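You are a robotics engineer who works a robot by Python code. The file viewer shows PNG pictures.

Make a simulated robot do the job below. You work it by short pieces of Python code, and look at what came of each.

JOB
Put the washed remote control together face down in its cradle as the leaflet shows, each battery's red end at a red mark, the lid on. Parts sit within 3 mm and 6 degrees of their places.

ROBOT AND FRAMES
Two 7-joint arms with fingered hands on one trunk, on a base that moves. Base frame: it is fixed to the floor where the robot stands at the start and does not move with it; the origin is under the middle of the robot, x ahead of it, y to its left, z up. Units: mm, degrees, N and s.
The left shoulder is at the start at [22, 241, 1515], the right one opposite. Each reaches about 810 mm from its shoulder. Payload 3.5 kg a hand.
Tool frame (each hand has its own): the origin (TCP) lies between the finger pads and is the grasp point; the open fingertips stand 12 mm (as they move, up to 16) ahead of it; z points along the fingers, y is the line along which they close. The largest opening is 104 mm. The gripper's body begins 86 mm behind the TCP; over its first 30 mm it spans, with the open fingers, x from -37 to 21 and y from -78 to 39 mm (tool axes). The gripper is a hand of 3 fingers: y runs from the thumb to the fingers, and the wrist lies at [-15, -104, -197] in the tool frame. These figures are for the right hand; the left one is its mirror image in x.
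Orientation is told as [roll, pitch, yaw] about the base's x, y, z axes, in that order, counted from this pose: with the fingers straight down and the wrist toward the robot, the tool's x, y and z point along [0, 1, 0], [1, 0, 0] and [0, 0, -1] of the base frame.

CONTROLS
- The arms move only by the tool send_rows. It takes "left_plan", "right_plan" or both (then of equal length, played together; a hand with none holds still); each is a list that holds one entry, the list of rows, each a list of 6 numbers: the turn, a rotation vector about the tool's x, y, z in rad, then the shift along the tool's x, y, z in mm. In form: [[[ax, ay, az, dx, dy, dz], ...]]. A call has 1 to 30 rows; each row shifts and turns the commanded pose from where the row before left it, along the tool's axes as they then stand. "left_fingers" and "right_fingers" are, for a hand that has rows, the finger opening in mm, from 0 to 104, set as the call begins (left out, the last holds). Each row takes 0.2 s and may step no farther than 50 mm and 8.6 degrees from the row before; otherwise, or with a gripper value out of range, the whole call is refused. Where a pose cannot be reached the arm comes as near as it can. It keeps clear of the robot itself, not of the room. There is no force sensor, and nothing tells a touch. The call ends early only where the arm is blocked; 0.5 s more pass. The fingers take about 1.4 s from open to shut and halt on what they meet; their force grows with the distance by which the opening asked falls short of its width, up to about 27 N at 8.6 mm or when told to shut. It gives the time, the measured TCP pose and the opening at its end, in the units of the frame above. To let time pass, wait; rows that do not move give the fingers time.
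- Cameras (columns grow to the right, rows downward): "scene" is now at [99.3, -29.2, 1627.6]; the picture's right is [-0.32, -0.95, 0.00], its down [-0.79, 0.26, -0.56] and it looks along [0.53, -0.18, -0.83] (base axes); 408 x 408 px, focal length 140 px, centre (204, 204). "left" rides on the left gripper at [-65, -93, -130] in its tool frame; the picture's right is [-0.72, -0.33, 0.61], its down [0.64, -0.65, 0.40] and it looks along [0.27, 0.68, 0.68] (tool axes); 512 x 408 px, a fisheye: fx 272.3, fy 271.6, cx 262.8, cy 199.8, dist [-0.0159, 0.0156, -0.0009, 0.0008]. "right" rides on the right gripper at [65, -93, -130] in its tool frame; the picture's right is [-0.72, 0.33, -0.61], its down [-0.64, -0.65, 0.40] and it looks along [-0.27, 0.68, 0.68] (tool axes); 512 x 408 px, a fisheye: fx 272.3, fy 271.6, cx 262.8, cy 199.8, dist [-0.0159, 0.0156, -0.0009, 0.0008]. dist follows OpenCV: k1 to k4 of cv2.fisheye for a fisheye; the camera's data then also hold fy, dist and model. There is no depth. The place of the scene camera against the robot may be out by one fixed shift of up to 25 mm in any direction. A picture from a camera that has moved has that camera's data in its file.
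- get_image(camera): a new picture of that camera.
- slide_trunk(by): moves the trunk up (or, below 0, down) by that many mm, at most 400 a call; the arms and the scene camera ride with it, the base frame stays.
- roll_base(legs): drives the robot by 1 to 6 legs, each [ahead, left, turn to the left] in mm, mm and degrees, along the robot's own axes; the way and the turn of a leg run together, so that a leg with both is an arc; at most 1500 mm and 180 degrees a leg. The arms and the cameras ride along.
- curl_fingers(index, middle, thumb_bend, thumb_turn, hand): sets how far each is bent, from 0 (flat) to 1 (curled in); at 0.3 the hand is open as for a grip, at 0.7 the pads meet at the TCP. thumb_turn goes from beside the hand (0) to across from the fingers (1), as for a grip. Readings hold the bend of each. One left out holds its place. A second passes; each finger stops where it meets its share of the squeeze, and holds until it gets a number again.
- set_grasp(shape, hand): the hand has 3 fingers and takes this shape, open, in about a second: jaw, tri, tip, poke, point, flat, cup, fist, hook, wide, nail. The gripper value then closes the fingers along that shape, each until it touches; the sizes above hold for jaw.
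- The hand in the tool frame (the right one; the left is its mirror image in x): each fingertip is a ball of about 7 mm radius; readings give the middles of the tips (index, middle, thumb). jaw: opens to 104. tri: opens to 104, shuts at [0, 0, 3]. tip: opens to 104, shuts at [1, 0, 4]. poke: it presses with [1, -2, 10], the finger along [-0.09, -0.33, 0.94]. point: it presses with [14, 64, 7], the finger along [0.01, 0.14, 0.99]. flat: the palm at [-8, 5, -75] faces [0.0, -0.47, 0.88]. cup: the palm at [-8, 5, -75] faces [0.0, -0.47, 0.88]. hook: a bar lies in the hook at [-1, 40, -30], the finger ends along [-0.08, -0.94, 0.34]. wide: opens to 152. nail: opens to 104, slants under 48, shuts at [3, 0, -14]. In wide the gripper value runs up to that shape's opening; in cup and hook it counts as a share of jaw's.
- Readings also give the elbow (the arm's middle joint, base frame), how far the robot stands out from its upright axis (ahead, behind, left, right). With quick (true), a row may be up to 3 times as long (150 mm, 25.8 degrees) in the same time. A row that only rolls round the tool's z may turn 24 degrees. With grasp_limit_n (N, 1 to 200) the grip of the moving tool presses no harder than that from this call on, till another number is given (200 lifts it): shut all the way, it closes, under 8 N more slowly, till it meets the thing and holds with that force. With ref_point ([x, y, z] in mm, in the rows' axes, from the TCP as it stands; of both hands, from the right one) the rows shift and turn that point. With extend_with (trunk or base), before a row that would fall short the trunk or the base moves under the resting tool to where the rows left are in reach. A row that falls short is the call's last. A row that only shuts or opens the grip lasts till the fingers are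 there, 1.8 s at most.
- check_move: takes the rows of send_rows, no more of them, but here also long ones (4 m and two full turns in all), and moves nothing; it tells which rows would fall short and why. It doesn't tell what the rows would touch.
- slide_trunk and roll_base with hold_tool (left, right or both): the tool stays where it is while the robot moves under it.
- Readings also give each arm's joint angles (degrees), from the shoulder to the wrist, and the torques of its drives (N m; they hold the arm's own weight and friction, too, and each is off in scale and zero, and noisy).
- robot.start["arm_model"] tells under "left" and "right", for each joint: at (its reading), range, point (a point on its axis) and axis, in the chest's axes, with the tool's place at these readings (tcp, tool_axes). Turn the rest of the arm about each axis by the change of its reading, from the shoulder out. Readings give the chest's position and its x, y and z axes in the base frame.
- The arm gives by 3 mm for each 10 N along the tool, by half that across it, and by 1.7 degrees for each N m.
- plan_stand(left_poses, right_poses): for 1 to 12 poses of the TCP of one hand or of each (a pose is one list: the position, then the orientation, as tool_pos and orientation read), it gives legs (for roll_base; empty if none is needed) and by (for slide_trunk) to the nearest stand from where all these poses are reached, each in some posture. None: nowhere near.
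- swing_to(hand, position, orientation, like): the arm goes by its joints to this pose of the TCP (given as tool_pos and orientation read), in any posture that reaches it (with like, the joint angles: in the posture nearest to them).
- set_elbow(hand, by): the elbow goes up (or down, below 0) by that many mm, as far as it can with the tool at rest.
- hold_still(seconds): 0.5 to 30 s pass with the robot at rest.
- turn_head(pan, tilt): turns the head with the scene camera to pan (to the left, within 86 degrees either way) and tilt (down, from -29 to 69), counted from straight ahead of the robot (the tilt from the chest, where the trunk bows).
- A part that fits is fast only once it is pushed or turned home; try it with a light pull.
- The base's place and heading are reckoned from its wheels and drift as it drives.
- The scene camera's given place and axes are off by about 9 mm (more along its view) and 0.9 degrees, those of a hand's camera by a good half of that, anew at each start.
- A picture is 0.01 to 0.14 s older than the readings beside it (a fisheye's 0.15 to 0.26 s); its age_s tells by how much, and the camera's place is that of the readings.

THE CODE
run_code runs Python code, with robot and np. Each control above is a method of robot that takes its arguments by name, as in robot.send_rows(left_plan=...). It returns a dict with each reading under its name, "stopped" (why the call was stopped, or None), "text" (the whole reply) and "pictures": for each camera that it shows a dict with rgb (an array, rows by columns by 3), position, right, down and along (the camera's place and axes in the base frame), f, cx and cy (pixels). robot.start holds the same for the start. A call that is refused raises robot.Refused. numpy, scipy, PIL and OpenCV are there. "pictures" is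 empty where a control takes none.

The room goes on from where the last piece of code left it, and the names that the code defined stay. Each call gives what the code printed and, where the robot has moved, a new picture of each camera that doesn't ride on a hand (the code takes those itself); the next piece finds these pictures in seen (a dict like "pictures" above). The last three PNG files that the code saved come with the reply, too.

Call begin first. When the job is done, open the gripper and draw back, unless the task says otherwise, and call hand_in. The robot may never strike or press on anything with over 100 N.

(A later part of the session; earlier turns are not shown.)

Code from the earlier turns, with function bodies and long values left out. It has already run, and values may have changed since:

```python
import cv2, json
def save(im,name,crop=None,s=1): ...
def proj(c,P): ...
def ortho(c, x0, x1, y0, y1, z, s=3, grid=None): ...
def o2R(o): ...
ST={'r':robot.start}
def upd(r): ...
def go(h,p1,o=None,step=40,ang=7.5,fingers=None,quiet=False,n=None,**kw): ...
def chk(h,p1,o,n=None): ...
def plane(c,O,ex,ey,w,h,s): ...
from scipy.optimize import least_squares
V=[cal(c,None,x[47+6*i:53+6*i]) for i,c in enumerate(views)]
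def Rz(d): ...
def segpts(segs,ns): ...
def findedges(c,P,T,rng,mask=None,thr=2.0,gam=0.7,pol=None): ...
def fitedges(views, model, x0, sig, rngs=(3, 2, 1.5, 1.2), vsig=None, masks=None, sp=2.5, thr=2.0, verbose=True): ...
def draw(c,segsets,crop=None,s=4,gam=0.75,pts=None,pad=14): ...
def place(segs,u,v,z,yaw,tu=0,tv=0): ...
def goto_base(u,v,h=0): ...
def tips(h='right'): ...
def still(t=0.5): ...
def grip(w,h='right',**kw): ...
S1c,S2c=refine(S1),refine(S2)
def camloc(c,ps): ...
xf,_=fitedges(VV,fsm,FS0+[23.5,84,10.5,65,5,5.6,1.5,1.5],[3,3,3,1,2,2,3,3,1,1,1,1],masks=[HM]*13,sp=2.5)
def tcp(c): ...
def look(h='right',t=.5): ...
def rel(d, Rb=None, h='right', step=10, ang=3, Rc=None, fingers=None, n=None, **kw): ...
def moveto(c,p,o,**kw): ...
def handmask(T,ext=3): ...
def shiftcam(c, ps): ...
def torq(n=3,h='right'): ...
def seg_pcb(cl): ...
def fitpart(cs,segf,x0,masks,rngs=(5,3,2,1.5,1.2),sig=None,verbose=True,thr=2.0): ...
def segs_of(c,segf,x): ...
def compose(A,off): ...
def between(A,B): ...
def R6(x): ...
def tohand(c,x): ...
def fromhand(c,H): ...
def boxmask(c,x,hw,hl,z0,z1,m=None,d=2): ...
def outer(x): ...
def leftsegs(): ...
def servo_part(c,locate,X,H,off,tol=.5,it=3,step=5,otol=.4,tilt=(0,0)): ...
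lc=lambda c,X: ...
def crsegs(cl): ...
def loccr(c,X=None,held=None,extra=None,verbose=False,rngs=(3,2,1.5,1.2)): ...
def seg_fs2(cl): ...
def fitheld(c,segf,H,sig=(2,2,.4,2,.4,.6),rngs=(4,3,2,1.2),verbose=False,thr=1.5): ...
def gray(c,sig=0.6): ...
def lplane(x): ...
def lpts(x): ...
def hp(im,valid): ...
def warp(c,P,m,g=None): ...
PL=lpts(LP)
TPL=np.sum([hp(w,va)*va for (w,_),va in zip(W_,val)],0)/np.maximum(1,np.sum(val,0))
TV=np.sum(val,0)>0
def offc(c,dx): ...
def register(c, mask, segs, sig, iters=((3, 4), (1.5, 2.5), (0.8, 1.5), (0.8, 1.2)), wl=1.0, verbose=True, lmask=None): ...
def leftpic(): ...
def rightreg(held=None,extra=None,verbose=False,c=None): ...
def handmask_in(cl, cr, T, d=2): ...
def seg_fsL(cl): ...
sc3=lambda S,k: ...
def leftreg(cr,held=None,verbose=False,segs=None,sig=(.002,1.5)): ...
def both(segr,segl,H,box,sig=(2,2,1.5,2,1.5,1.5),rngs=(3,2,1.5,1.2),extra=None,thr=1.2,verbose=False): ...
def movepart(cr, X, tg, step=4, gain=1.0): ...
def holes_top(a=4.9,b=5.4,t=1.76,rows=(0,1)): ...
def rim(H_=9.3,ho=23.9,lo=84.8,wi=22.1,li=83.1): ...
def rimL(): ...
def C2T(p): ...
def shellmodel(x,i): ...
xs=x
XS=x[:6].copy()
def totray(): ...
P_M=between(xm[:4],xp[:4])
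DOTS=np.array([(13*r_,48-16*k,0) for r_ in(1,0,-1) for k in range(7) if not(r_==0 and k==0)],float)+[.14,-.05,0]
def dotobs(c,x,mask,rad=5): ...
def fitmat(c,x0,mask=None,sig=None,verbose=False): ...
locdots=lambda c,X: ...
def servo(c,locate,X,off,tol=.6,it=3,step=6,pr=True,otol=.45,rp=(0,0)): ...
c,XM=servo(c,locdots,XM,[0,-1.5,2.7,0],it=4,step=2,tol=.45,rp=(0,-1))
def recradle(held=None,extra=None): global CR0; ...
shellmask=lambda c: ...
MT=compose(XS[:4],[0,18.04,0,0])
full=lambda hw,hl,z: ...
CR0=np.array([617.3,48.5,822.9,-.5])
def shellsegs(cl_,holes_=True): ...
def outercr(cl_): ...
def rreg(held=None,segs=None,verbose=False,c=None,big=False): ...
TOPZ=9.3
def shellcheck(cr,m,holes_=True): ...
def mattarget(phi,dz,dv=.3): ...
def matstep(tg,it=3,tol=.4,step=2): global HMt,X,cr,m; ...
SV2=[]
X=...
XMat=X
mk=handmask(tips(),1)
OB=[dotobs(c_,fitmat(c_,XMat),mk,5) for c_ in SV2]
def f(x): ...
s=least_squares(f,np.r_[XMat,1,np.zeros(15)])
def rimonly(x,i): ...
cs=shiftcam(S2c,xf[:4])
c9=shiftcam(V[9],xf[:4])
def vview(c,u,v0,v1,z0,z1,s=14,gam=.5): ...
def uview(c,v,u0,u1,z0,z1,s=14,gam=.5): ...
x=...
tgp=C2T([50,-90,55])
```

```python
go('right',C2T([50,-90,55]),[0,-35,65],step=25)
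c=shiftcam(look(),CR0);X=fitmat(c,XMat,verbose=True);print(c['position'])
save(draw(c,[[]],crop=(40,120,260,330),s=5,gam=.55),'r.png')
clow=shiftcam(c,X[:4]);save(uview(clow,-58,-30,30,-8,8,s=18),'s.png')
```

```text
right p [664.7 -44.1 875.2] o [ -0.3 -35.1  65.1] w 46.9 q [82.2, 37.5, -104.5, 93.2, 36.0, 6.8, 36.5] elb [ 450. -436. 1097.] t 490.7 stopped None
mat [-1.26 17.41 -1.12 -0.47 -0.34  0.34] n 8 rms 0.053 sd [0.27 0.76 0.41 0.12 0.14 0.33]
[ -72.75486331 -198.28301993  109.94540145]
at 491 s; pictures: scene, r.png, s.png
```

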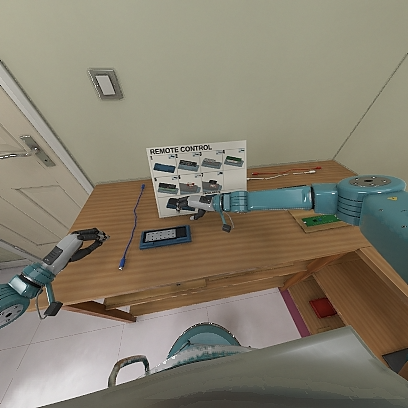

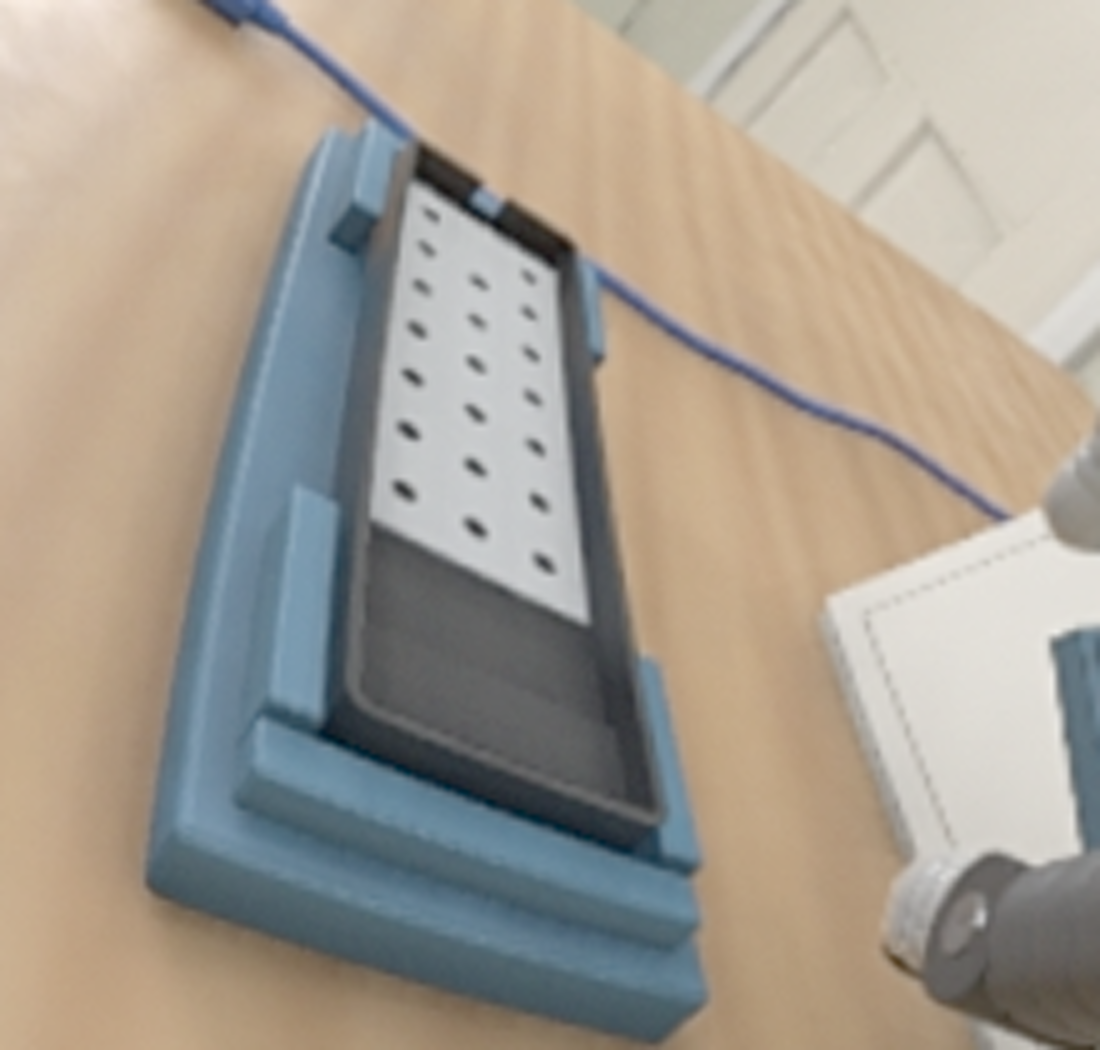

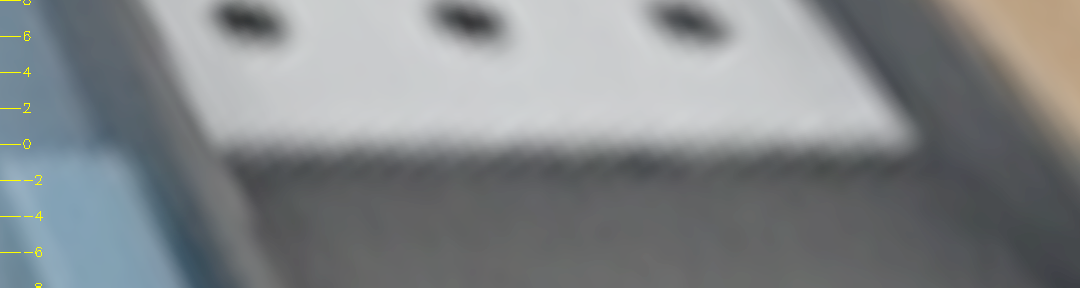

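```python
go('right',C2T([0,-20,60]),[0,0,0],step=25,fingers=0,grasp_limit_n=200)
grip(0,grasp_limit_n=5)
def tcpgo(cr,p,o=None,step=4):
    p0,Rr=tcp(cr);Rb=Rr if o is None else o2R(o);rel(np.array(p)-p0,Rb,Rc=Rr,step=step,ang=3)
cr,m=rreg();tcpgo(cr,[0,8,22],[0,0,0],step=12)
cr,m=rreg();tcpgo(cr,[0,8,13.5],step=3)
def report(tag=''):
    global cr,m,X
    cr,m=rreg();X=fitmat(cr,XMat);tq=torq(1);print(tag,'tcp',tcp(cr)[0].round(2),'mat',X.round(2),'tq',tq.round(2));return tq
t0=report()
for k in range(5):
    rel([0,0,-1],step=1);tq=report(k)
    if t0[0]-tq[0]>.5: break
save(draw(cr,[shellsegs(cr['position'],False)],s=4,gam=.6),'r.png')
```

```text
right p [618.8  27.8 885. ] o [-0.3  0.3  0. ] w 0.1 q [66.1, 1.3, -72.7, 95.4, 20.3, -100.0, 74.8] elb [ 464. -253. 1018.] t 493.7 stopped None
grip 0 -> 0.1 [[6.3, 7.8, 4.0], [-10.6, 1.4, 2.7], [0.0, -1.7, 2.1]] [0.7, 0.71, 0.7, 1.0]
 tcp [ 1.16  8.02 15.76] mat [-0.93 17.78 -0.37 -0.26  0.23 -0.14] tq [11.21 -3.15  4.46  1.99 -0.61 -0.02  0.21]
0 tcp [ 1.14  8.12 14.84] mat [-0.96 17.81 -0.32 -0.2   0.35  0.02] tq [11.3  -2.9   4.58  1.79 -0.61  0.    0.2 ]
1 tcp [ 1.16  8.08 13.39] mat [-0.81 17.81 -0.7  -0.25  0.21 -0.1 ] tq [11.34 -2.73  4.58  1.86 -0.61 -0.01  0.2 ]
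2 tcp [ 1.13  8.07 11.47] mat [-0.86 17.82 -0.57 -0.23  0.31 -0.16] tq [11.31 -2.73  4.51  1.83 -0.59 -0.01  0.2 ]
3 tcp [ 1.08  8.09 10.58] mat [-0.95 17.87 -0.63 -0.25  0.18 -0.19] tq [11.29 -2.8   4.49  1.8  -0.6  -0.01  0.21]
4 tcp [ 0.62  9.08 10.41] mat [-0.81 18.33 -0.65 -0.24  0.33 -0.13] tq [ 9.84 -2.44  3.58  1.6  -0.18 -0.15  0.16]
at 507 s; pictures: scene, r.png
```

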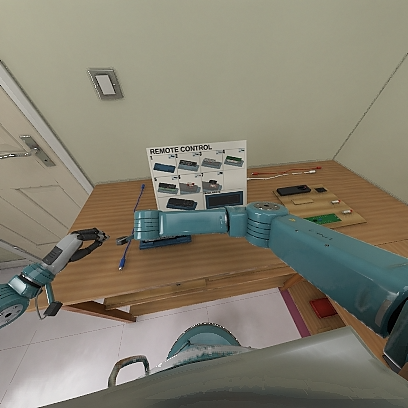

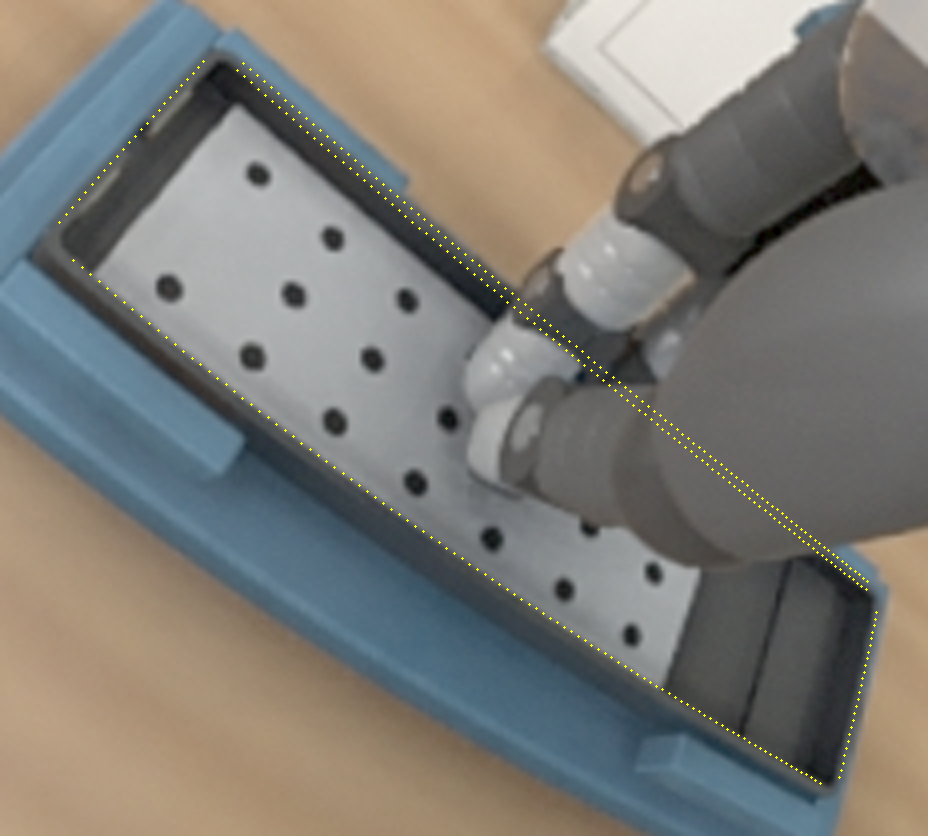

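```python
for d in [(1.2,0,0),(1,0,0),(0,-1.2,0),(0,-1.2,0),(0,-1.2,0)]:
    rel(d,step=.6);report(d)
    if X[2]<-1.4: break
save(draw(cr,[shellsegs(cr['position'],False)],s=4,gam=.6),'r.png')
```

```text
(1.2, 0, 0) tcp [ 1.    9.   10.63] mat [-0.73 18.2  -0.46 -0.17  0.36 -0.1 ] tq [10.31 -2.2   3.78  1.25 -0.47 -0.07  0.18]
(1, 0, 0) tcp [ 3.22  8.92 10.45] mat [-0.7  18.3  -0.5  -0.22  0.26 -0.25] tq [10.46 -2.24  3.9   1.29 -0.49 -0.06  0.19]
(0, -1.2, 0) tcp [ 3.64  8.15 10.6 ] mat [-0.72 18.19 -0.37 -0.23  0.28 -0.12] tq [10.36 -1.84  3.77  1.24 -0.44 -0.18  0.16]
(0, -1.2, 0) tcp [ 3.78  6.55 10.65] mat [-0.72 17.71 -0.45 -0.18  0.23 -0.12] tq [10.84 -3.15  4.26  1.76 -0.5   0.02  0.2 ]
(0, -1.2, 0) tcp [ 3.94  5.5  10.64] mat [-0.6  17.63 -0.47 -0.23  0.18 -0.19] tq [10.4  -1.78  3.78  1.07 -0.44 -0.25  0.15]
at 515 s; pictures: scene, r.png
```

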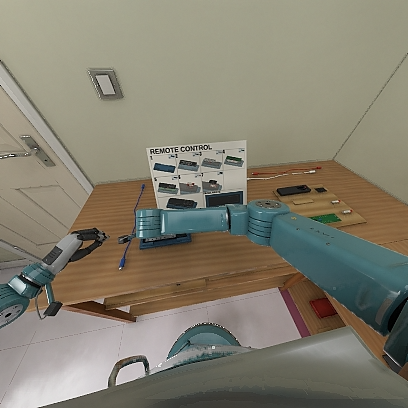

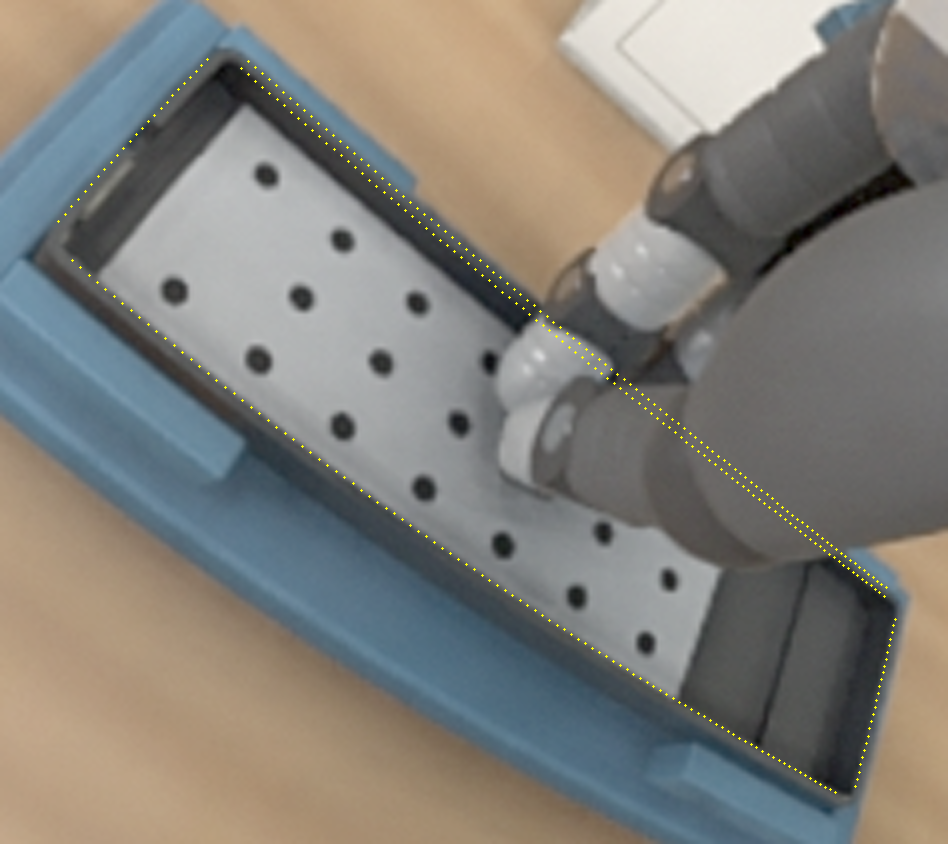

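```python
rel([0,0,35],step=5)
upd(robot.set_grasp(shape='tip',hand='right'));grip(3,grasp_limit_n=5)
def touch(u,v,zs,zmin,reg=None,thr=.45,dz=1.0):
    global cr
    reg=reg or (lambda:rreg()[0])
    cr=reg();tcpgo(cr,[u,v,zs+12],step=12);cr=reg();tcpgo(cr,[u,v,zs],step=4);cr=reg();t0=torq(1);z=tcp(cr)[0][2];log=[]
    while z>zmin:
        rel([0,0,-dz],step=1);cr=reg();tq=torq(1);z=tcp(cr)[0][2];log.append((round(z,2),round(t0[0]-tq[0],2)))
        if t0[0]-tq[0]>thr and t0[2]-tq[2]>thr*.4: break
    print('touch at',tcp(cr)[0].round(2),log);return tcp(cr)[0]
hm_old=handmask
def handmask(T,ext=3):
    T=np.array(T,float).copy()
    if T[1][2]<-30: T[1]=T[0]+[-8,0,-10]
    return hm_old(T,ext)
for v,zs in ((0,13.5),(-70,13),(-51,12)):
    touch(0,v,zs,5);rel([0,0,12],step=4)
save(draw(cr,[shellsegs(cr['position'],False)],s=4,gam=.6),'r.png')
```

```text
grip 3 -> 10.7 [[0.9, 9.4, 4.0], [-9.3, -4.3, -47.3], [1.8, -18.5, 2.6]] [0.67, 0.93, 0.63, 1.0]
touch at [0.3  1.7  9.57] [(np.float64(12.34), np.float64(0.05)), (np.float64(11.4), np.float64(0.04)), (np.float64(11.45), np.float64(0.03)), (np.float64(10.36), np.float64(0.06)), (np.float64(9.57), np.float64(1.22))]
touch at [ -1.79 -70.09  10.02] [(np.float64(11.56), np.float64(0.08)), (np.float64(10.4), np.float64(0.1)), (np.float64(10.02), np.float64(0.97))]
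touch at [ -0.54 -50.52   8.05] [(np.float64(12.02), np.float64(0.08)), (np.float64(10.77), np.float64(0.05)), (np.float64(9.77), np.float64(0.03)), (np.float64(8.39), np.float64(0.02)), (np.float64(8.05), np.float64(0.98))]
at 561 s; pictures: scene, r.png
```

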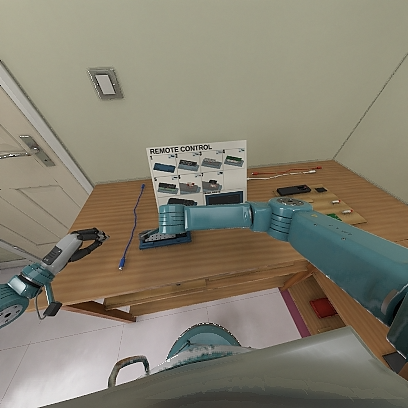

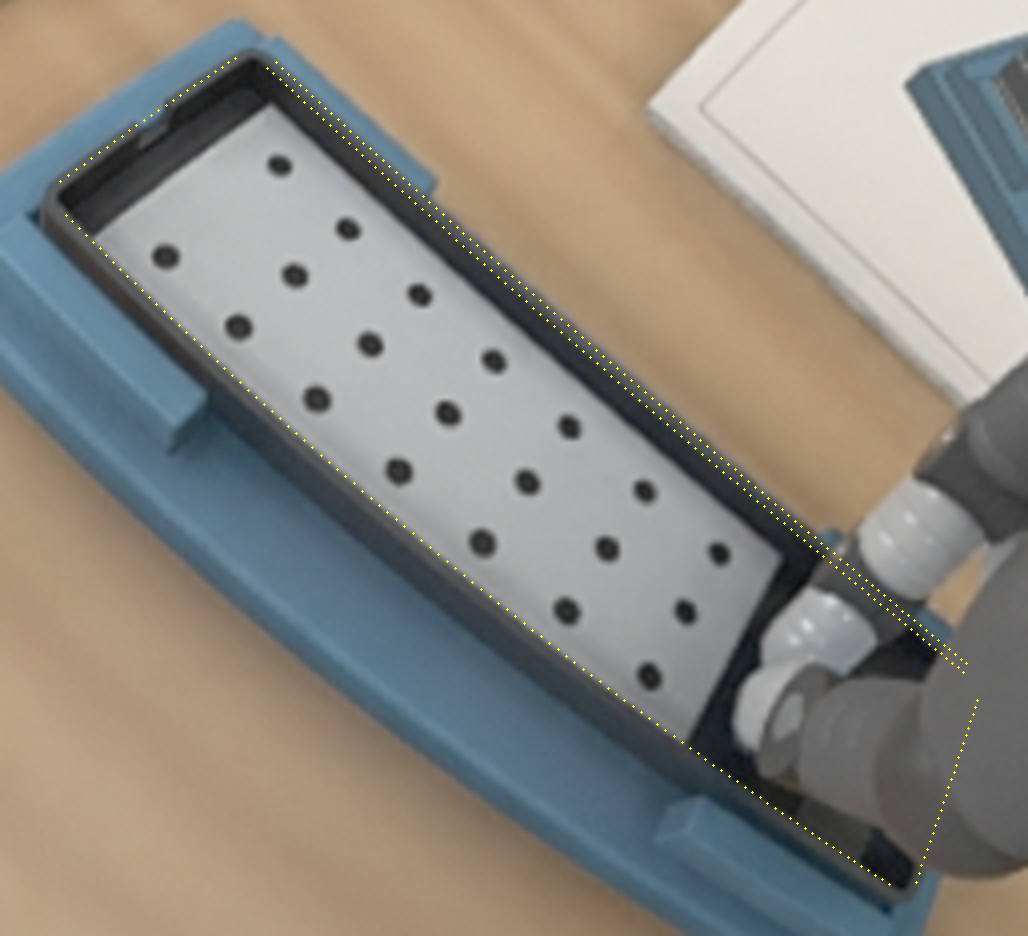

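```python
rel([0,0,30],step=8)
upd(robot.set_grasp(shape='jaw',hand='right'))
go('right',C2T([75,-30,60]),[0,0,0],quiet=True,fingers=50,grasp_limit_n=200);still(1)
cr,m=rreg(verbose=True);X=fitmat(cr,XMat,verbose=True);XMat=X;print(cr['position'])
mk=handmask(tips())
for zr in (3.9,5.2):
    x,_=fitedges([cr],lambda x,i:place(rim(0,x[3],x[4],x[5],83.2),x[0],x[1],zr,x[2]),[0,0,0,24,85,22.1],[1,1,1,.5,.5,.5],rngs=(1.6,1.3,1.1,1.0),masks=[mk],thr=1.2,sp=1.5)
save(draw(cr,[place(rim(0,x[3],x[4],x[5],83.2),x[0],x[1],zr,x[2])],s=5,gam=.6),'r.png')
save(ortho(cr,-35,35,-95,95,5.2,7),'s.png')
```

```text
reg [-0.   -0.07 -0.04] [ 0.12 -0.38  0.6 ] leaf 7052 0.009 edges 174 0.57
mat [ 0.74 18.57 -0.75 -0.49  0.2  -0.1 ] n 20 rms 0.048 sd [0.02 0.02 0.1  0.03 0.17 0.39]
[-13.80999087  33.71151748 189.94028113]
fit [ 0.8   0.3  -0.14 24.24 85.46 21.95] sd [0.02 0.05 0.02 0.03 0.05 0.02] n/med [(343, 0.11)]
fit [-0.37  0.58 -0.14 25.14 84.82 22.85] sd [0.02 0.05 0.02 0.03 0.05 0.02] n/med [(338, 0.1)]
at 566 s; pictures: scene, r.png, s.png
```

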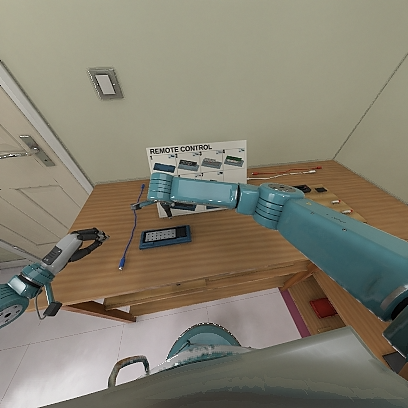

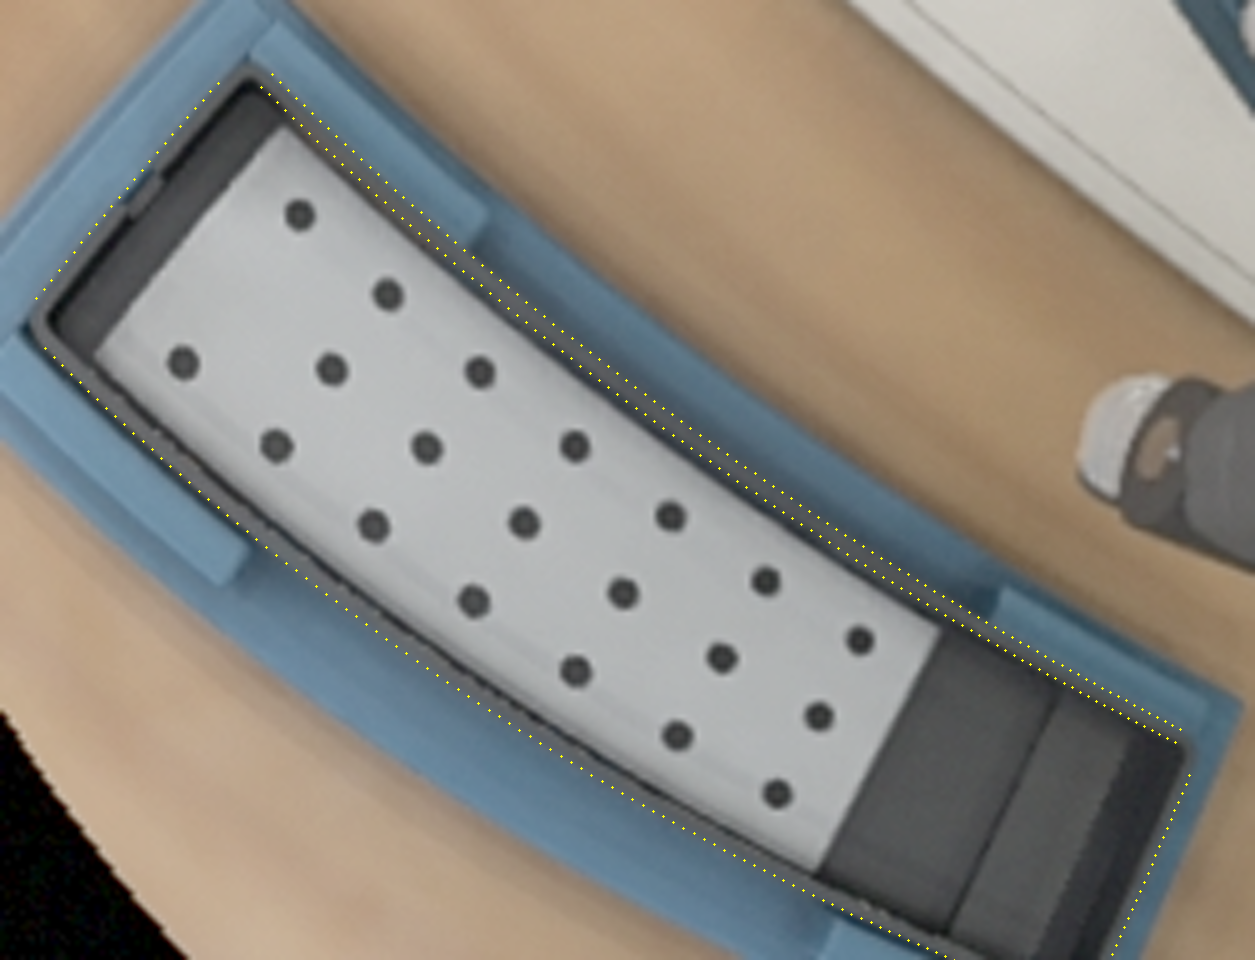

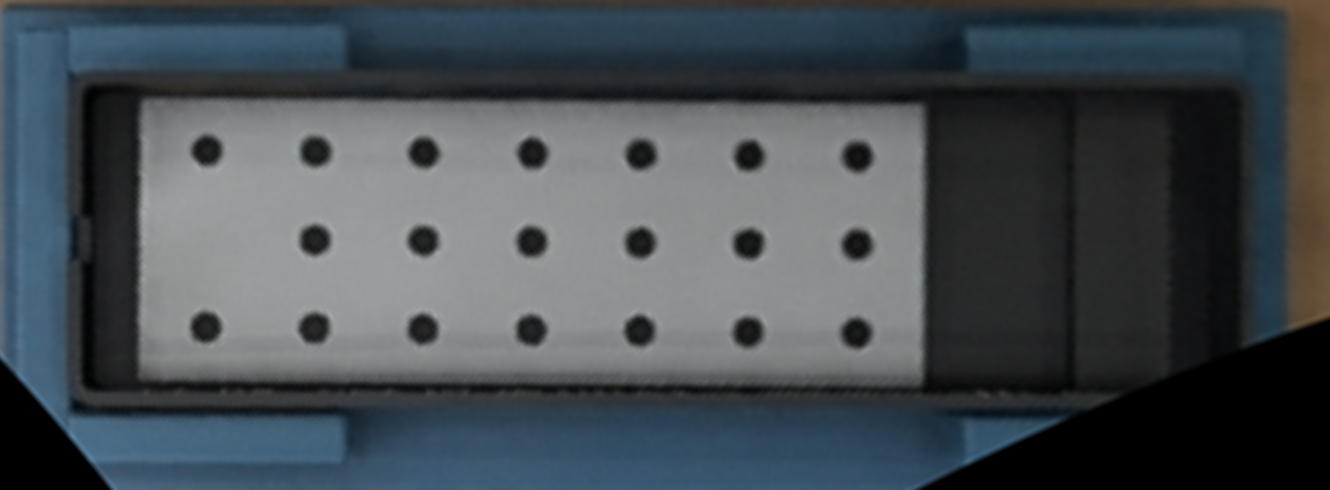

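```python
XS=np.array([-.55,0.0,-4.3,.08,0,0]);XMat=np.array([-.7,18.0,-.5,-.25,.2,-.15])
totray()
go('right',[590,-670,880],[0,0,0])
c=look();XP=fitpart(c,seg_pcb,compose(XM,P_M),handmask(tips()),rngs=(10,6,3,2,1.2));cP0=c;XP0=XP.copy()
locpcb=lambda c,X:fitpart(c,seg_pcb,X,handmask(tips()),rngs=(5,3,1.5,1.2),verbose=False,sig=[3,3,1,.3])
save(ortho(shiftcam(c,XP),-30,30,-95,95,0,7,10),'s.png')
c,XP=servo(c,locpcb,XP,[0,0,35,0],it=1,step=15,rp=(0,-1))
grip(50);c=look()
c,XP=servo(c,locpcb,XP,[0,0,14,0],it=2,step=5,rp=(0,-1));print(XP)
save(draw(c,[segs_of(c,seg_pcb,XP)],s=4),'r.png')
```

```text
base [ 128.9 -286.    -0.2] None
right p [ 588.4 -667.9  877.9] o [ 0.1  0.1 -0.2] w 49.0 q [61.9, 84.5, -71.6, 120.6, 48.9, -49.0, 51.2] elb [ 252. -822. 1149.] t 572.1 stopped None
fit [ 579.88 -616.81  798.9    -0.07] sd [0.1  0.11 0.26 0.04] n/med [(126, 0.05)]
  err [ 4.99  0.56 -6.44] [-0.    0.12  0.09] tq [6.07, 5.83, 4.87, 1.01, -0.4, 0.2, 0.19]
grip 50 -> 49.0 [[5.7, 31.1, 3.5], [-10.4, 32.6, 4.3], [0.0, -33.3, 2.9]] [0.51, 0.51, 0.51, 1.0]
  err [-6.79 -1.06  9.33] [-0.05  0.14  0.32] tq [5.86, 5.83, 4.79, 1.2, -0.41, 0.14, 0.2]
  err [-1.65  0.7   8.71] [-0.08  0.51  0.35] tq [1.75, 3.22, 0.21, -1.58, -0.28, -0.05, 0.08]
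[ 583.5696216  -617.52907476  795.61830381   -0.3647887 ]
at 579 s; pictures: scene, s.png, r.png
```

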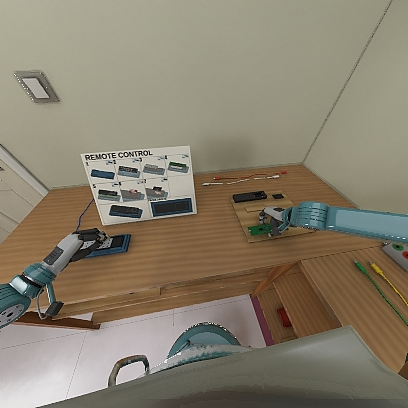

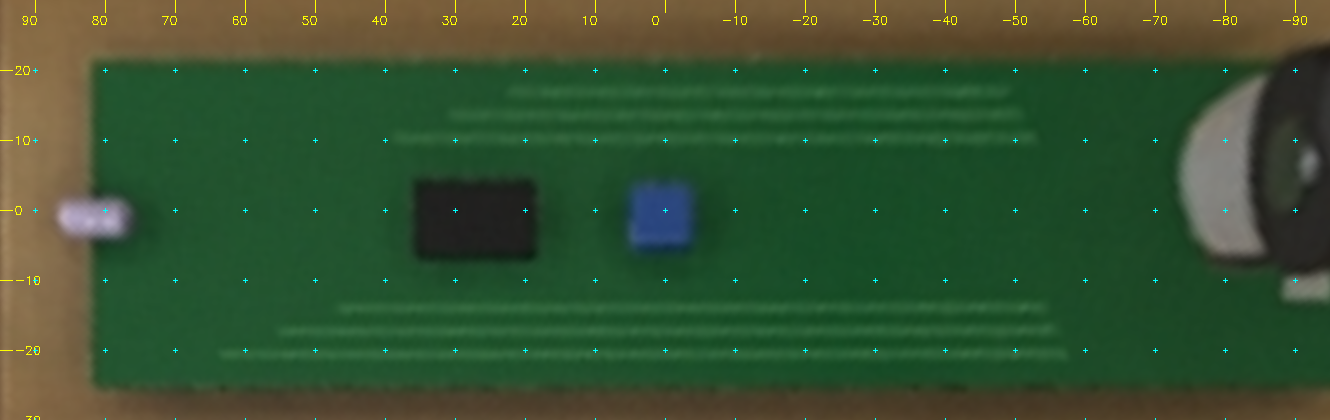

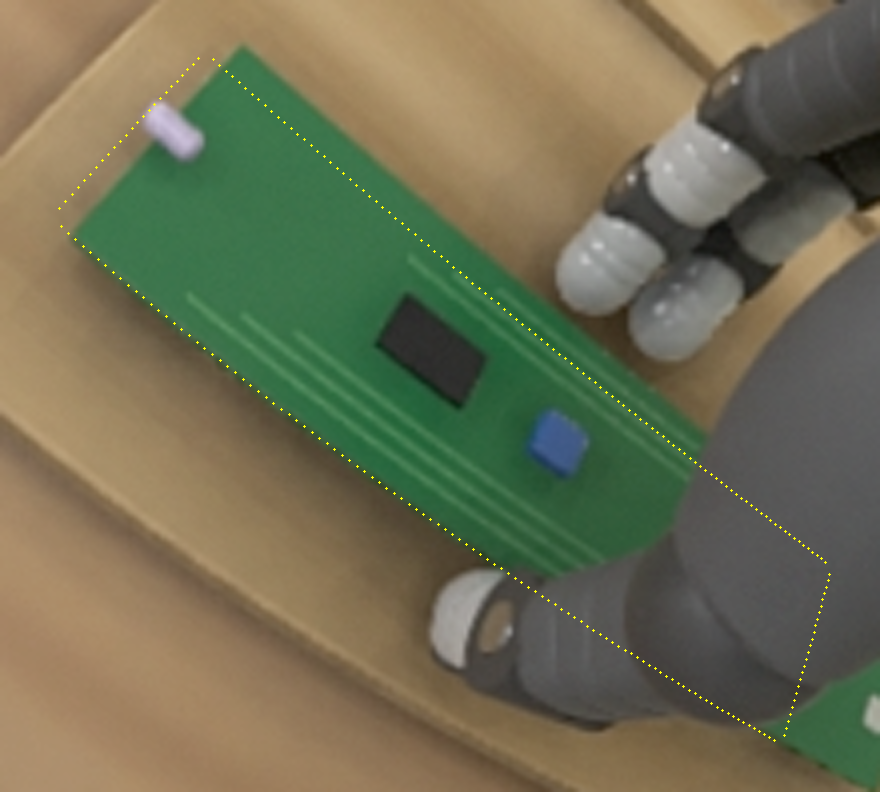

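```python
cpress=c
rel([0,0,40],step=5)
def greenfit(c,x0,mask,zfix=818.25):
    # coarse start from the green region on the plane z
    o=ortho(c,x0[0]-40,x0[0]+40,x0[1]-100,x0[1]+100,zfix,2).astype(float);g=(o[...,1]>o[...,0]+15)&(o[...,1]>o[...,2]+10)
    cols=g[:,40:160];rows=np.nonzero(cols.mean(1)>.3)[0];u=x0[0]+40-(rows.min()+rows.max()+1)/4
    cc=np.nonzero(g[rows.min():rows.max()].mean(0)>.3)[0];v=x0[1]+100-cc.min()/2-81.8
    return fitpart(c,seg_pcb,[u,v,zfix,x0[3]],mask,rngs=(2,1.5,1.2),sig=[2,2,.02,1])
XP0=greenfit(cP0,compose(XM,P_M),handmask([[6,31,4],[-11,32,4],[0,-33,3]]))
c=look();XP=greenfit(c,XP0,handmask(tips()));print(tcp(c)[0],ST['r']['right_joint torques'])
XPf=fitpart(c,seg_pcb,XP,handmask(tips()),rngs=(1.5,1.2))
save(draw(c,[segs_of(c,seg_pcb,XP)],s=4),'r.png')
```

```text
fit [ 570.73 -623.04  818.25   -0.07] sd [0.03 0.06 0.02 0.03] n/med [(135, 0.1)]
fit [ 577.68 -623.2   818.25   -1.8 ] sd [0.04 0.05 0.02 0.04] n/med [(104, 0.1)]
[ 581.58980732 -616.69804169  851.27349042] [5.66, 5.01, 4.87, 0.88, -0.42, 0.2, 0.21]
fit [ 577.92 -623.2   817.86   -1.86] sd [0.08 0.05 0.14 0.04] n/med [(104, 0.09)]
at 582 s; pictures: scene, r.png
```

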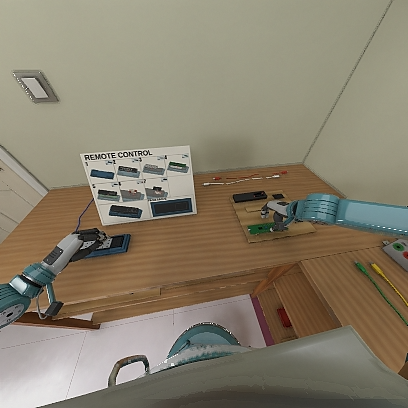

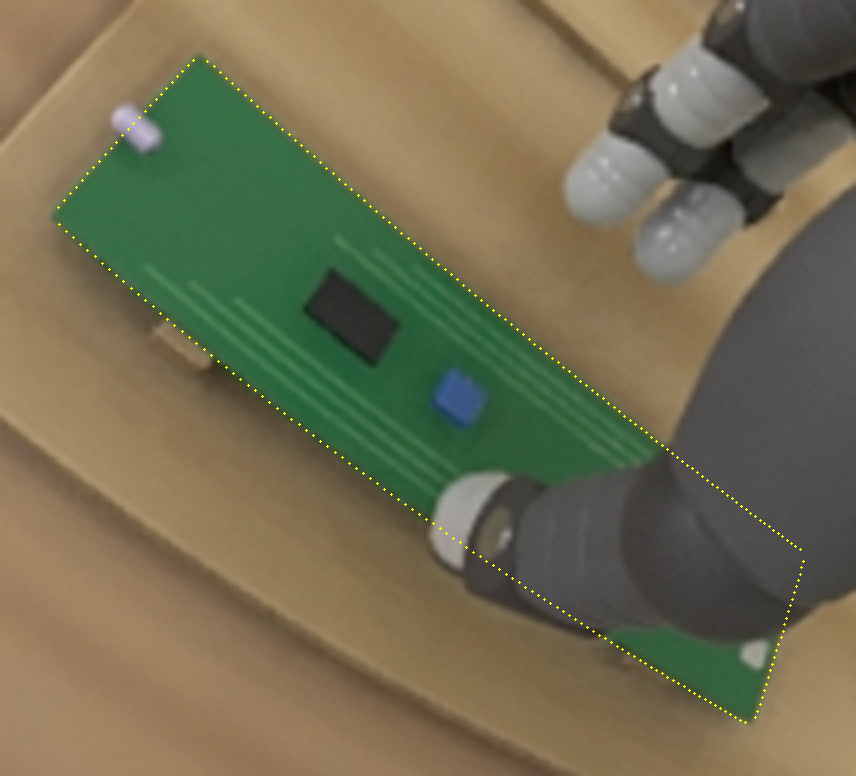

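```python
_moveto=moveto
def moveto(c,p,o,**kw):
    assert p[2]>818.8,'target too low'
    return _moveto(c,p,o,**kw)
def locpcb(c,X):
    x=fitpart(c,seg_pcb,[XPref[0],XPref[1],818.25,XPref[3]],handmask(tips()),rngs=(3,2,1.5,1.2),verbose=False,sig=[1.5,1.5,.05,.3])
    x=fitpart(c,seg_pcb,x,handmask(tips()),rngs=(1.5,1.2),verbose=False,sig=[1.5,1.5,.7,.3])
    assert abs(x[2]-818.25)<2.2 and np.abs(x[:2]-XPref[:2]).max()<3,x
    return x
XPref=XP.copy()
c,XP=servo(c,locpcb,XP,[0,0,20,0],it=2,step=5,rp=(0,-1));print(XP)
c,XP=servo(c,locpcb,XP,[0,0,12,0],it=2,step=4,rp=(0,-1));print(XP)
c,XP=servo(c,locpcb,XP,[0,0,5,0],it=1,step=3,rp=(0,-1));print(XP)
c,XP=servo(c,locpcb,XP,[0,0,2.7,0],it=4,step=2,tol=.45,rp=(0,-1));print(XP)
save(draw(c,[segs_of(c,seg_pcb,XP)],s=4),'r.png')
```

```text
err [0.14 0.8  0.5 ] [-0.09 -0.28 -0.05] tq [6.12, 5.02, 4.87, 1.05, -0.43, 0.15, 0.2]
  err [ 0.33 -0.02  0.3 ] [-0.07 -0.32 -0.06] tq [5.65, 5.58, 4.84, 1.06, -0.44, 0.16, 0.22]
[ 577.37306657 -622.82628897  817.88292105   -1.89091241]
  err [-0.51 -0.33 -0.02] [ 0.02 -0.31 -0.24] tq [5.75, 5.29, 4.83, 1.1, -0.42, 0.15, 0.2]
[ 578.38287776 -622.85621457  817.68736328   -1.71938218]
  err [-0.72 -1.37  0.58] [-0.02 -0.32 -0.35] tq [6.07, 5.84, 4.78, 1.25, -0.43, 0.13, 0.21]
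[ 578.975095   -622.0592935   817.40169454   -1.65144886]
  err [ 0.83 -0.34 -0.76] [-0.05 -0.41  0.44] tq [5.53, 5.91, 4.66, 1.11, -0.4, 0.13, 0.2]
  err [-0.76  0.58  0.82] [-0.1  -0.22 -0.36] tq [5.88, 5.2, 4.76, 1.1, -0.42, 0.15, 0.21]
  err [ 0.13 -0.5  -0.25] [ 0.   -0.26  0.2 ] tq [5.69, 5.73, 4.76, 1.12, -0.43, 0.15, 0.21]
  err [ 0.42  0.6  -0.19] [-0.09 -0.32  0.33] tq [5.77, 5.37, 4.78, 1.16, -0.42, 0.14, 0.21]
[ 578.60343644 -622.62438828  818.31470708   -1.74919596]
at 592 s; pictures: scene, r.png
```

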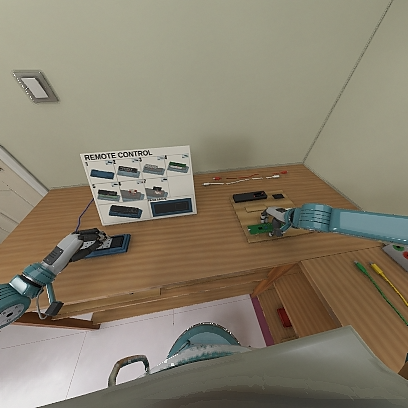

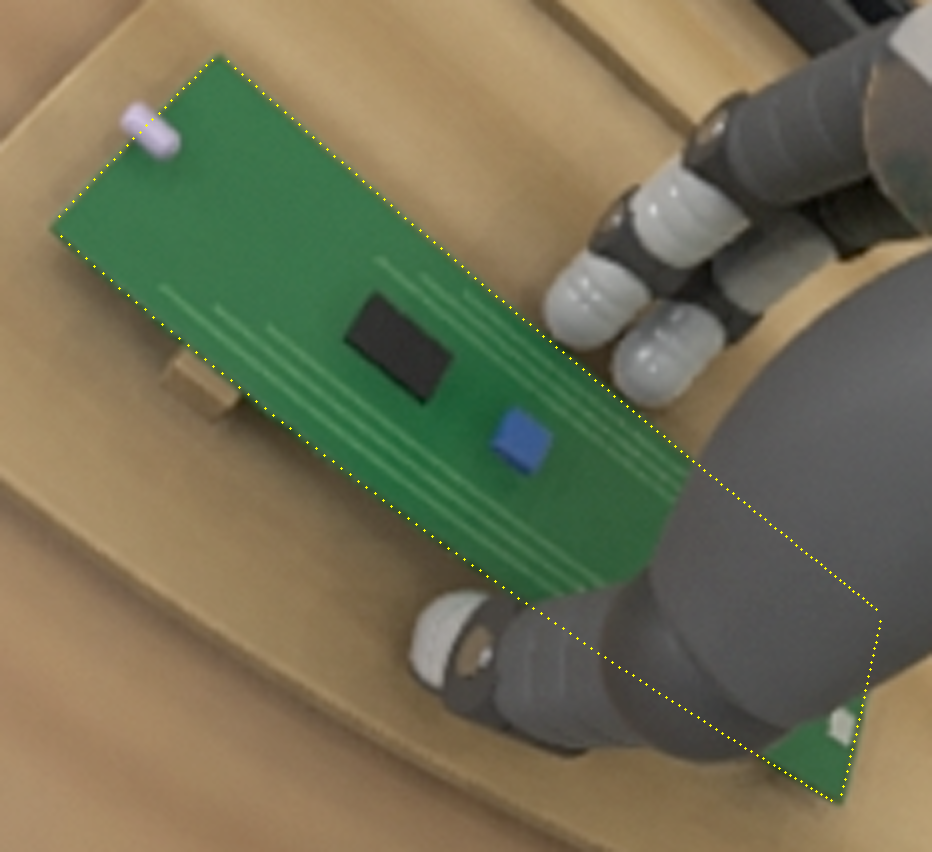

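```python
def maketpl(c,x,hw,hl,mask,z=0,st=.4):
    U,Vv=np.meshgrid(np.arange(-hw,hw+.01,st),np.arange(-hl,hl+.01,st),indexing='ij');Pl=np.stack([U,Vv,np.full_like(U,z)],-1)
    w,va=warp(c,Pl@R6(x).T+x[:3],mask,gray(c,.4));va=cv2.erode(va.astype(np.uint8),np.ones((5,5)),borderValue=1)>0
    return Pl,w,va
def track(c,tpl,x0,mask,segf=None,sig=(2,2,1.5,2,1.5,1.5),blurs=(5,2.5,1,1),verbose=False,we=1.0):
    Pl,w0,va0=tpl;g=gray(c,.4);x0=np.array(x0,float);x=x0.copy();sg=np.array(sig,float);hs=np.full(6,.05)
    for bi,blur in enumerate(blurs):
        va=va0&(cv2.erode(warp(c,Pl@R6(x).T+x[:3],mask,g)[1].astype(np.uint8),np.ones((5,5)),borderValue=1)>0)
        vs=cv2.erode(va.astype(np.uint8),np.ones((5,5)),borderValue=0)>0
        Tb=cv2.GaussianBlur(hp(w0,va),(0,0),blur);ok=np.zeros(0,bool)
        if segf is not None and bi>=len(blurs)-2:
            S=segf(camloc(c,x));Pe,Te,_=segpts(S,[max(1,int(np.linalg.norm(np.subtract(b,a))/1.5)) for a,b in S])
            q,n,ok=findedges(c,Pe@R6(x).T+x[:3],Te@R6(x).T,1.5,mask,2.0)
        for it in range(3):
            def f(x):
                w=cv2.GaussianBlur(hp(warp(c,Pl@R6(x).T+x[:3],mask,g)[0],va),(0,0),blur);r=(w-Tb)[vs]/.15
                return r if not len(ok) else np.r_[r,((proj(c,Pe@R6(x).T+x[:3])-q)*n).sum(1)[ok]/.5*we]
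            r=f(x);J=np.array([(f(x+d)-r)/h for d,h in zip(np.diag(hs),hs)]).T;nl=vs.sum()
            wt=np.r_[1/(1+(r[:nl]/.3)**2),1/(1+(r[nl:]/1.)**2)];A=J.T@(J*wt[:,None])+np.diag(1/sg**2)
            x=x-np.linalg.solve(A,J.T@(r*wt)+(x-x0)/sg**2)
    if verbose: print('track',x.round(2),'sd',np.sqrt(np.diag(np.linalg.inv(A))).round(2),'res',round(float(np.median(np.abs(r[:nl])))*.15,4),'edges',ok.sum(),round(float(np.median(np.abs(r[nl:])))*.5/we,2) if len(ok) else '')
    return x
TP=maketpl(c,XP,19.8,80,handmask(tips(),2));HP=tohand(c,XP);cPg=c
grip(32,grasp_limit_n=3.5);still(1);print(ST['r']['right_width'],tips())
c=look();X=track(c,TP,fromhand(c,HP),handmask(tips(),2),seg_pcb,verbose=True);HP=tohand(c,X);print(HP[0])
a=draw(c,[segs_of(c,seg_pcb,X)],crop=(90,130,340,380),s=2.8)
rel([0,0,5],step=1.5)
c=look();X=track(c,TP,fromhand(c,HP),handmask(tips(),2),seg_pcb,verbose=True);HP=tohand(c,X);print(HP[0],ST['r']['right_width'],tips())
b=draw(c,[segs_of(c,seg_pcb,X)],crop=(90,130,340,380),s=2.8)
save(np.hstack([a,b]),'r.png')
```

```text
grip 32 -> 39.0 [[6.2, 25.9, 3.8], [-10.7, 26.3, 4.5], [0.0, -28.2, 2.2]] [0.55, 0.55, 0.54, 1.0]
39.0 [[  6.2  25.9   3.8]
 [-10.7  26.3   4.5]
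 [  0.  -28.2   2.2]]
track [ 578.26 -622.6   818.67   -2.07   -0.28    0.23] sd [0.07 0.03 0.1  0.07 0.1  0.1 ] res 0.0059 edges 122 0.13
[-0.57356719 -0.75368253  2.12204665]
track [ 577.73 -623.14  823.55   -1.93   -0.02    0.15] sd [0.08 0.03 0.11 0.07 0.1  0.1 ] res 0.0059 edges 121 0.09
[-0.5421408  -0.68592251  2.27963014] 39.0 [[  6.2  25.9   3.8]
 [-10.7  26.3   4.5]
 [  0.  -28.2   2.2]]
at 596 s; pictures: scene, r.png
```

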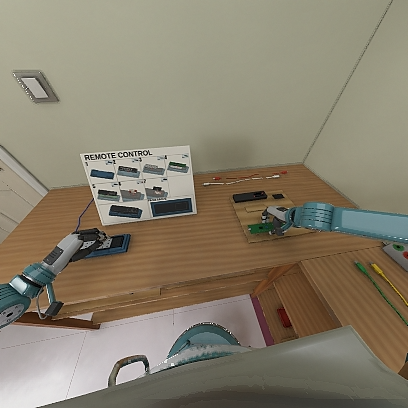

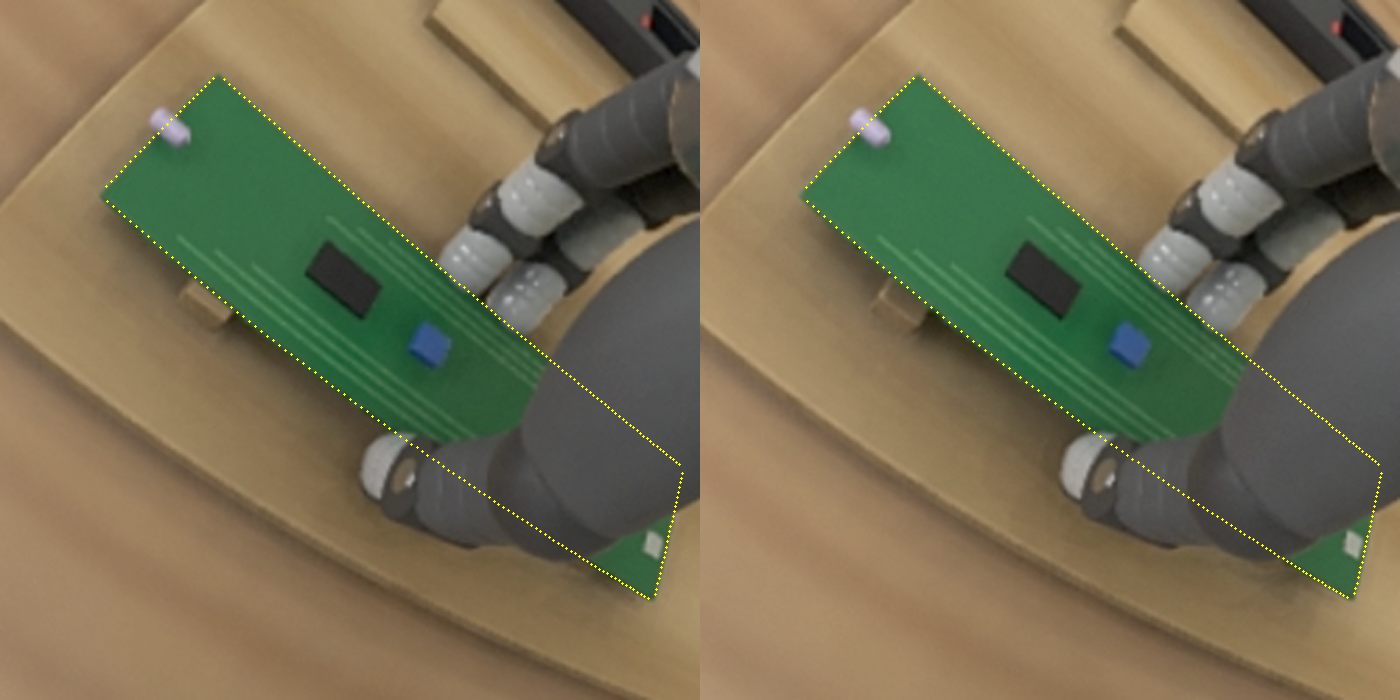

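```python
def tocradle(o,held,z=880):
    global CR0
    go('right',[625,-400,z+10],o,step=25,quiet=True)
    goto_base(129,-40)
    go('right',[617,-50,z],o,step=25)
    c=look()
    for yaw_sig in (.003,):
        cc=shiftcam(c,CR0);m=boxmask(cc,fromhand(cc,held[0]),*held[1:],m=handmask(tips()),d=3)|boxmask(cc,XS,24,85,0,TOPZ,d=0)
        cr,y=register2(cc,m,outercr(cc['position']),np.array([.0006,.0006,.003,6,6,1.5]))
    yaw=CR0[3]-np.degrees(y[2]);new=np.r_[c['position']-Rz(yaw)@cr['position'],yaw];new[2]=(new[2]+2*822.4)/3;CR0=new;print('CR0',CR0.round(2))
    return rreg(held,c=c,verbose=True)
def register2(c,m,S,sg):
    class Sg: pass
    global np
    return register_v(c,m,S,sg,((5,8),(3,5),(2,3),(.8,1.5),(.8,1.2)))
def register_v(c,mask,segs,sg,iters):
    g=gray(c);y=np.zeros(6);hs=np.array([.0005]*3+[.15]*3)
    ns=[max(1,int(np.linalg.norm(np.subtract(b,a))/2)) for a,b in segs];P,T,I=segpts(segs,ns)
    for blur,rng in iters:
        cc=offc(c,y);va=(cv2.erode(warp(cc,PL,mask,g)[1].astype(np.uint8),np.ones((7,7)))>0)&TV
        Tb=cv2.GaussianBlur(TPL.astype(np.float32),(0,0),blur);vs=cv2.erode(va.astype(np.uint8),np.ones((7,7)))>0
        q,n,ok=findedges(cc,P,T,rng,mask,1.0)
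        if blur>2.5: ok[:]=False
        for it in range(3):
            def f(y):
                cc=offc(c,y);w=cv2.GaussianBlur(hp(warp(cc,PL,mask,g)[0],va),(0,0),blur*.8)
                return np.r_[(w-Tb)[vs][::2]/(.35 if blur<2.5 else .05),((proj(cc,P)-q)*n).sum(1)[ok]/.6]
            r=f(y);J=np.array([(f(y+d)-r)/h for d,h in zip(np.diag(hs),hs)]).T;nl=len(r)-ok.sum()
            wt=np.r_[1/(1+(r[:nl]/(.23 if blur<2.5 else 2))**2),1/(1+(r[nl:]/(rng*.5))**2)]
            y=y-np.linalg.solve(J.T@(J*wt[:,None])+np.diag(1/sg**2),J.T@(r*wt)+y/sg**2)
    print('reg',np.degrees(y[:3]).round(2),y[3:].round(2),'edges',ok.sum(),round(float(np.median(np.abs(r[nl:])))*.6,2))
    return offc(c,y),y
PB=(21.3,86,-1.6,0)
rel([0,0,60],step=12)
cr,m=tocradle([0,-1,1.5],(HP,*PB))
print('mat',fitmat(cr,XMat[:4],m,verbose=True))
X=track(cr,TP,fromhand(cr,HP),handmask(tips(),2),seg_pcb,verbose=True);HP=tohand(cr,X);print(HP[0])
save(draw(cr,[segs_of(cr,seg_pcb,X),place(rim(),*XS),outercr(cr['position'])],s=3.5),'r.png')
```

```text
base [127.  -31.6  -0.6] None
right p [618.5 -53.4 877.9] o [ 0.  -0.9  1.4] w 39.2 q [70.5, 18.2, -79.2, 109.1, 27.2, -94.0, 79.6] elb [ 464. -348. 1038.] t 604.8 stopped None
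reg [0.03 0.06 0.26] [ 0.59 -0.6   0.81] edges 198 0.09
CR0 [616.9   48.69 822.3   -0.76]
reg [0.04 0.1  0.01] [ 0.08 -0.09  0.36] leaf 16138 0.005 edges 198 0.08
mat [-0.64 18.15 -0.13 -0.41] n 18 rms 0.035 sd [0.05 0.03 0.1  0.03]
mat [-0.64448825 18.15088683 -0.12569983 -0.40688398]
track [   1.48 -102.84   53.79    1.49   -0.16    0.75] sd [0.07 0.03 0.1  0.07 0.1  0.1 ] res 0.0072 edges 123 0.17
[-0.47452108 -0.71744636  2.20306897]
at 605 s; pictures: scene, r.png
```

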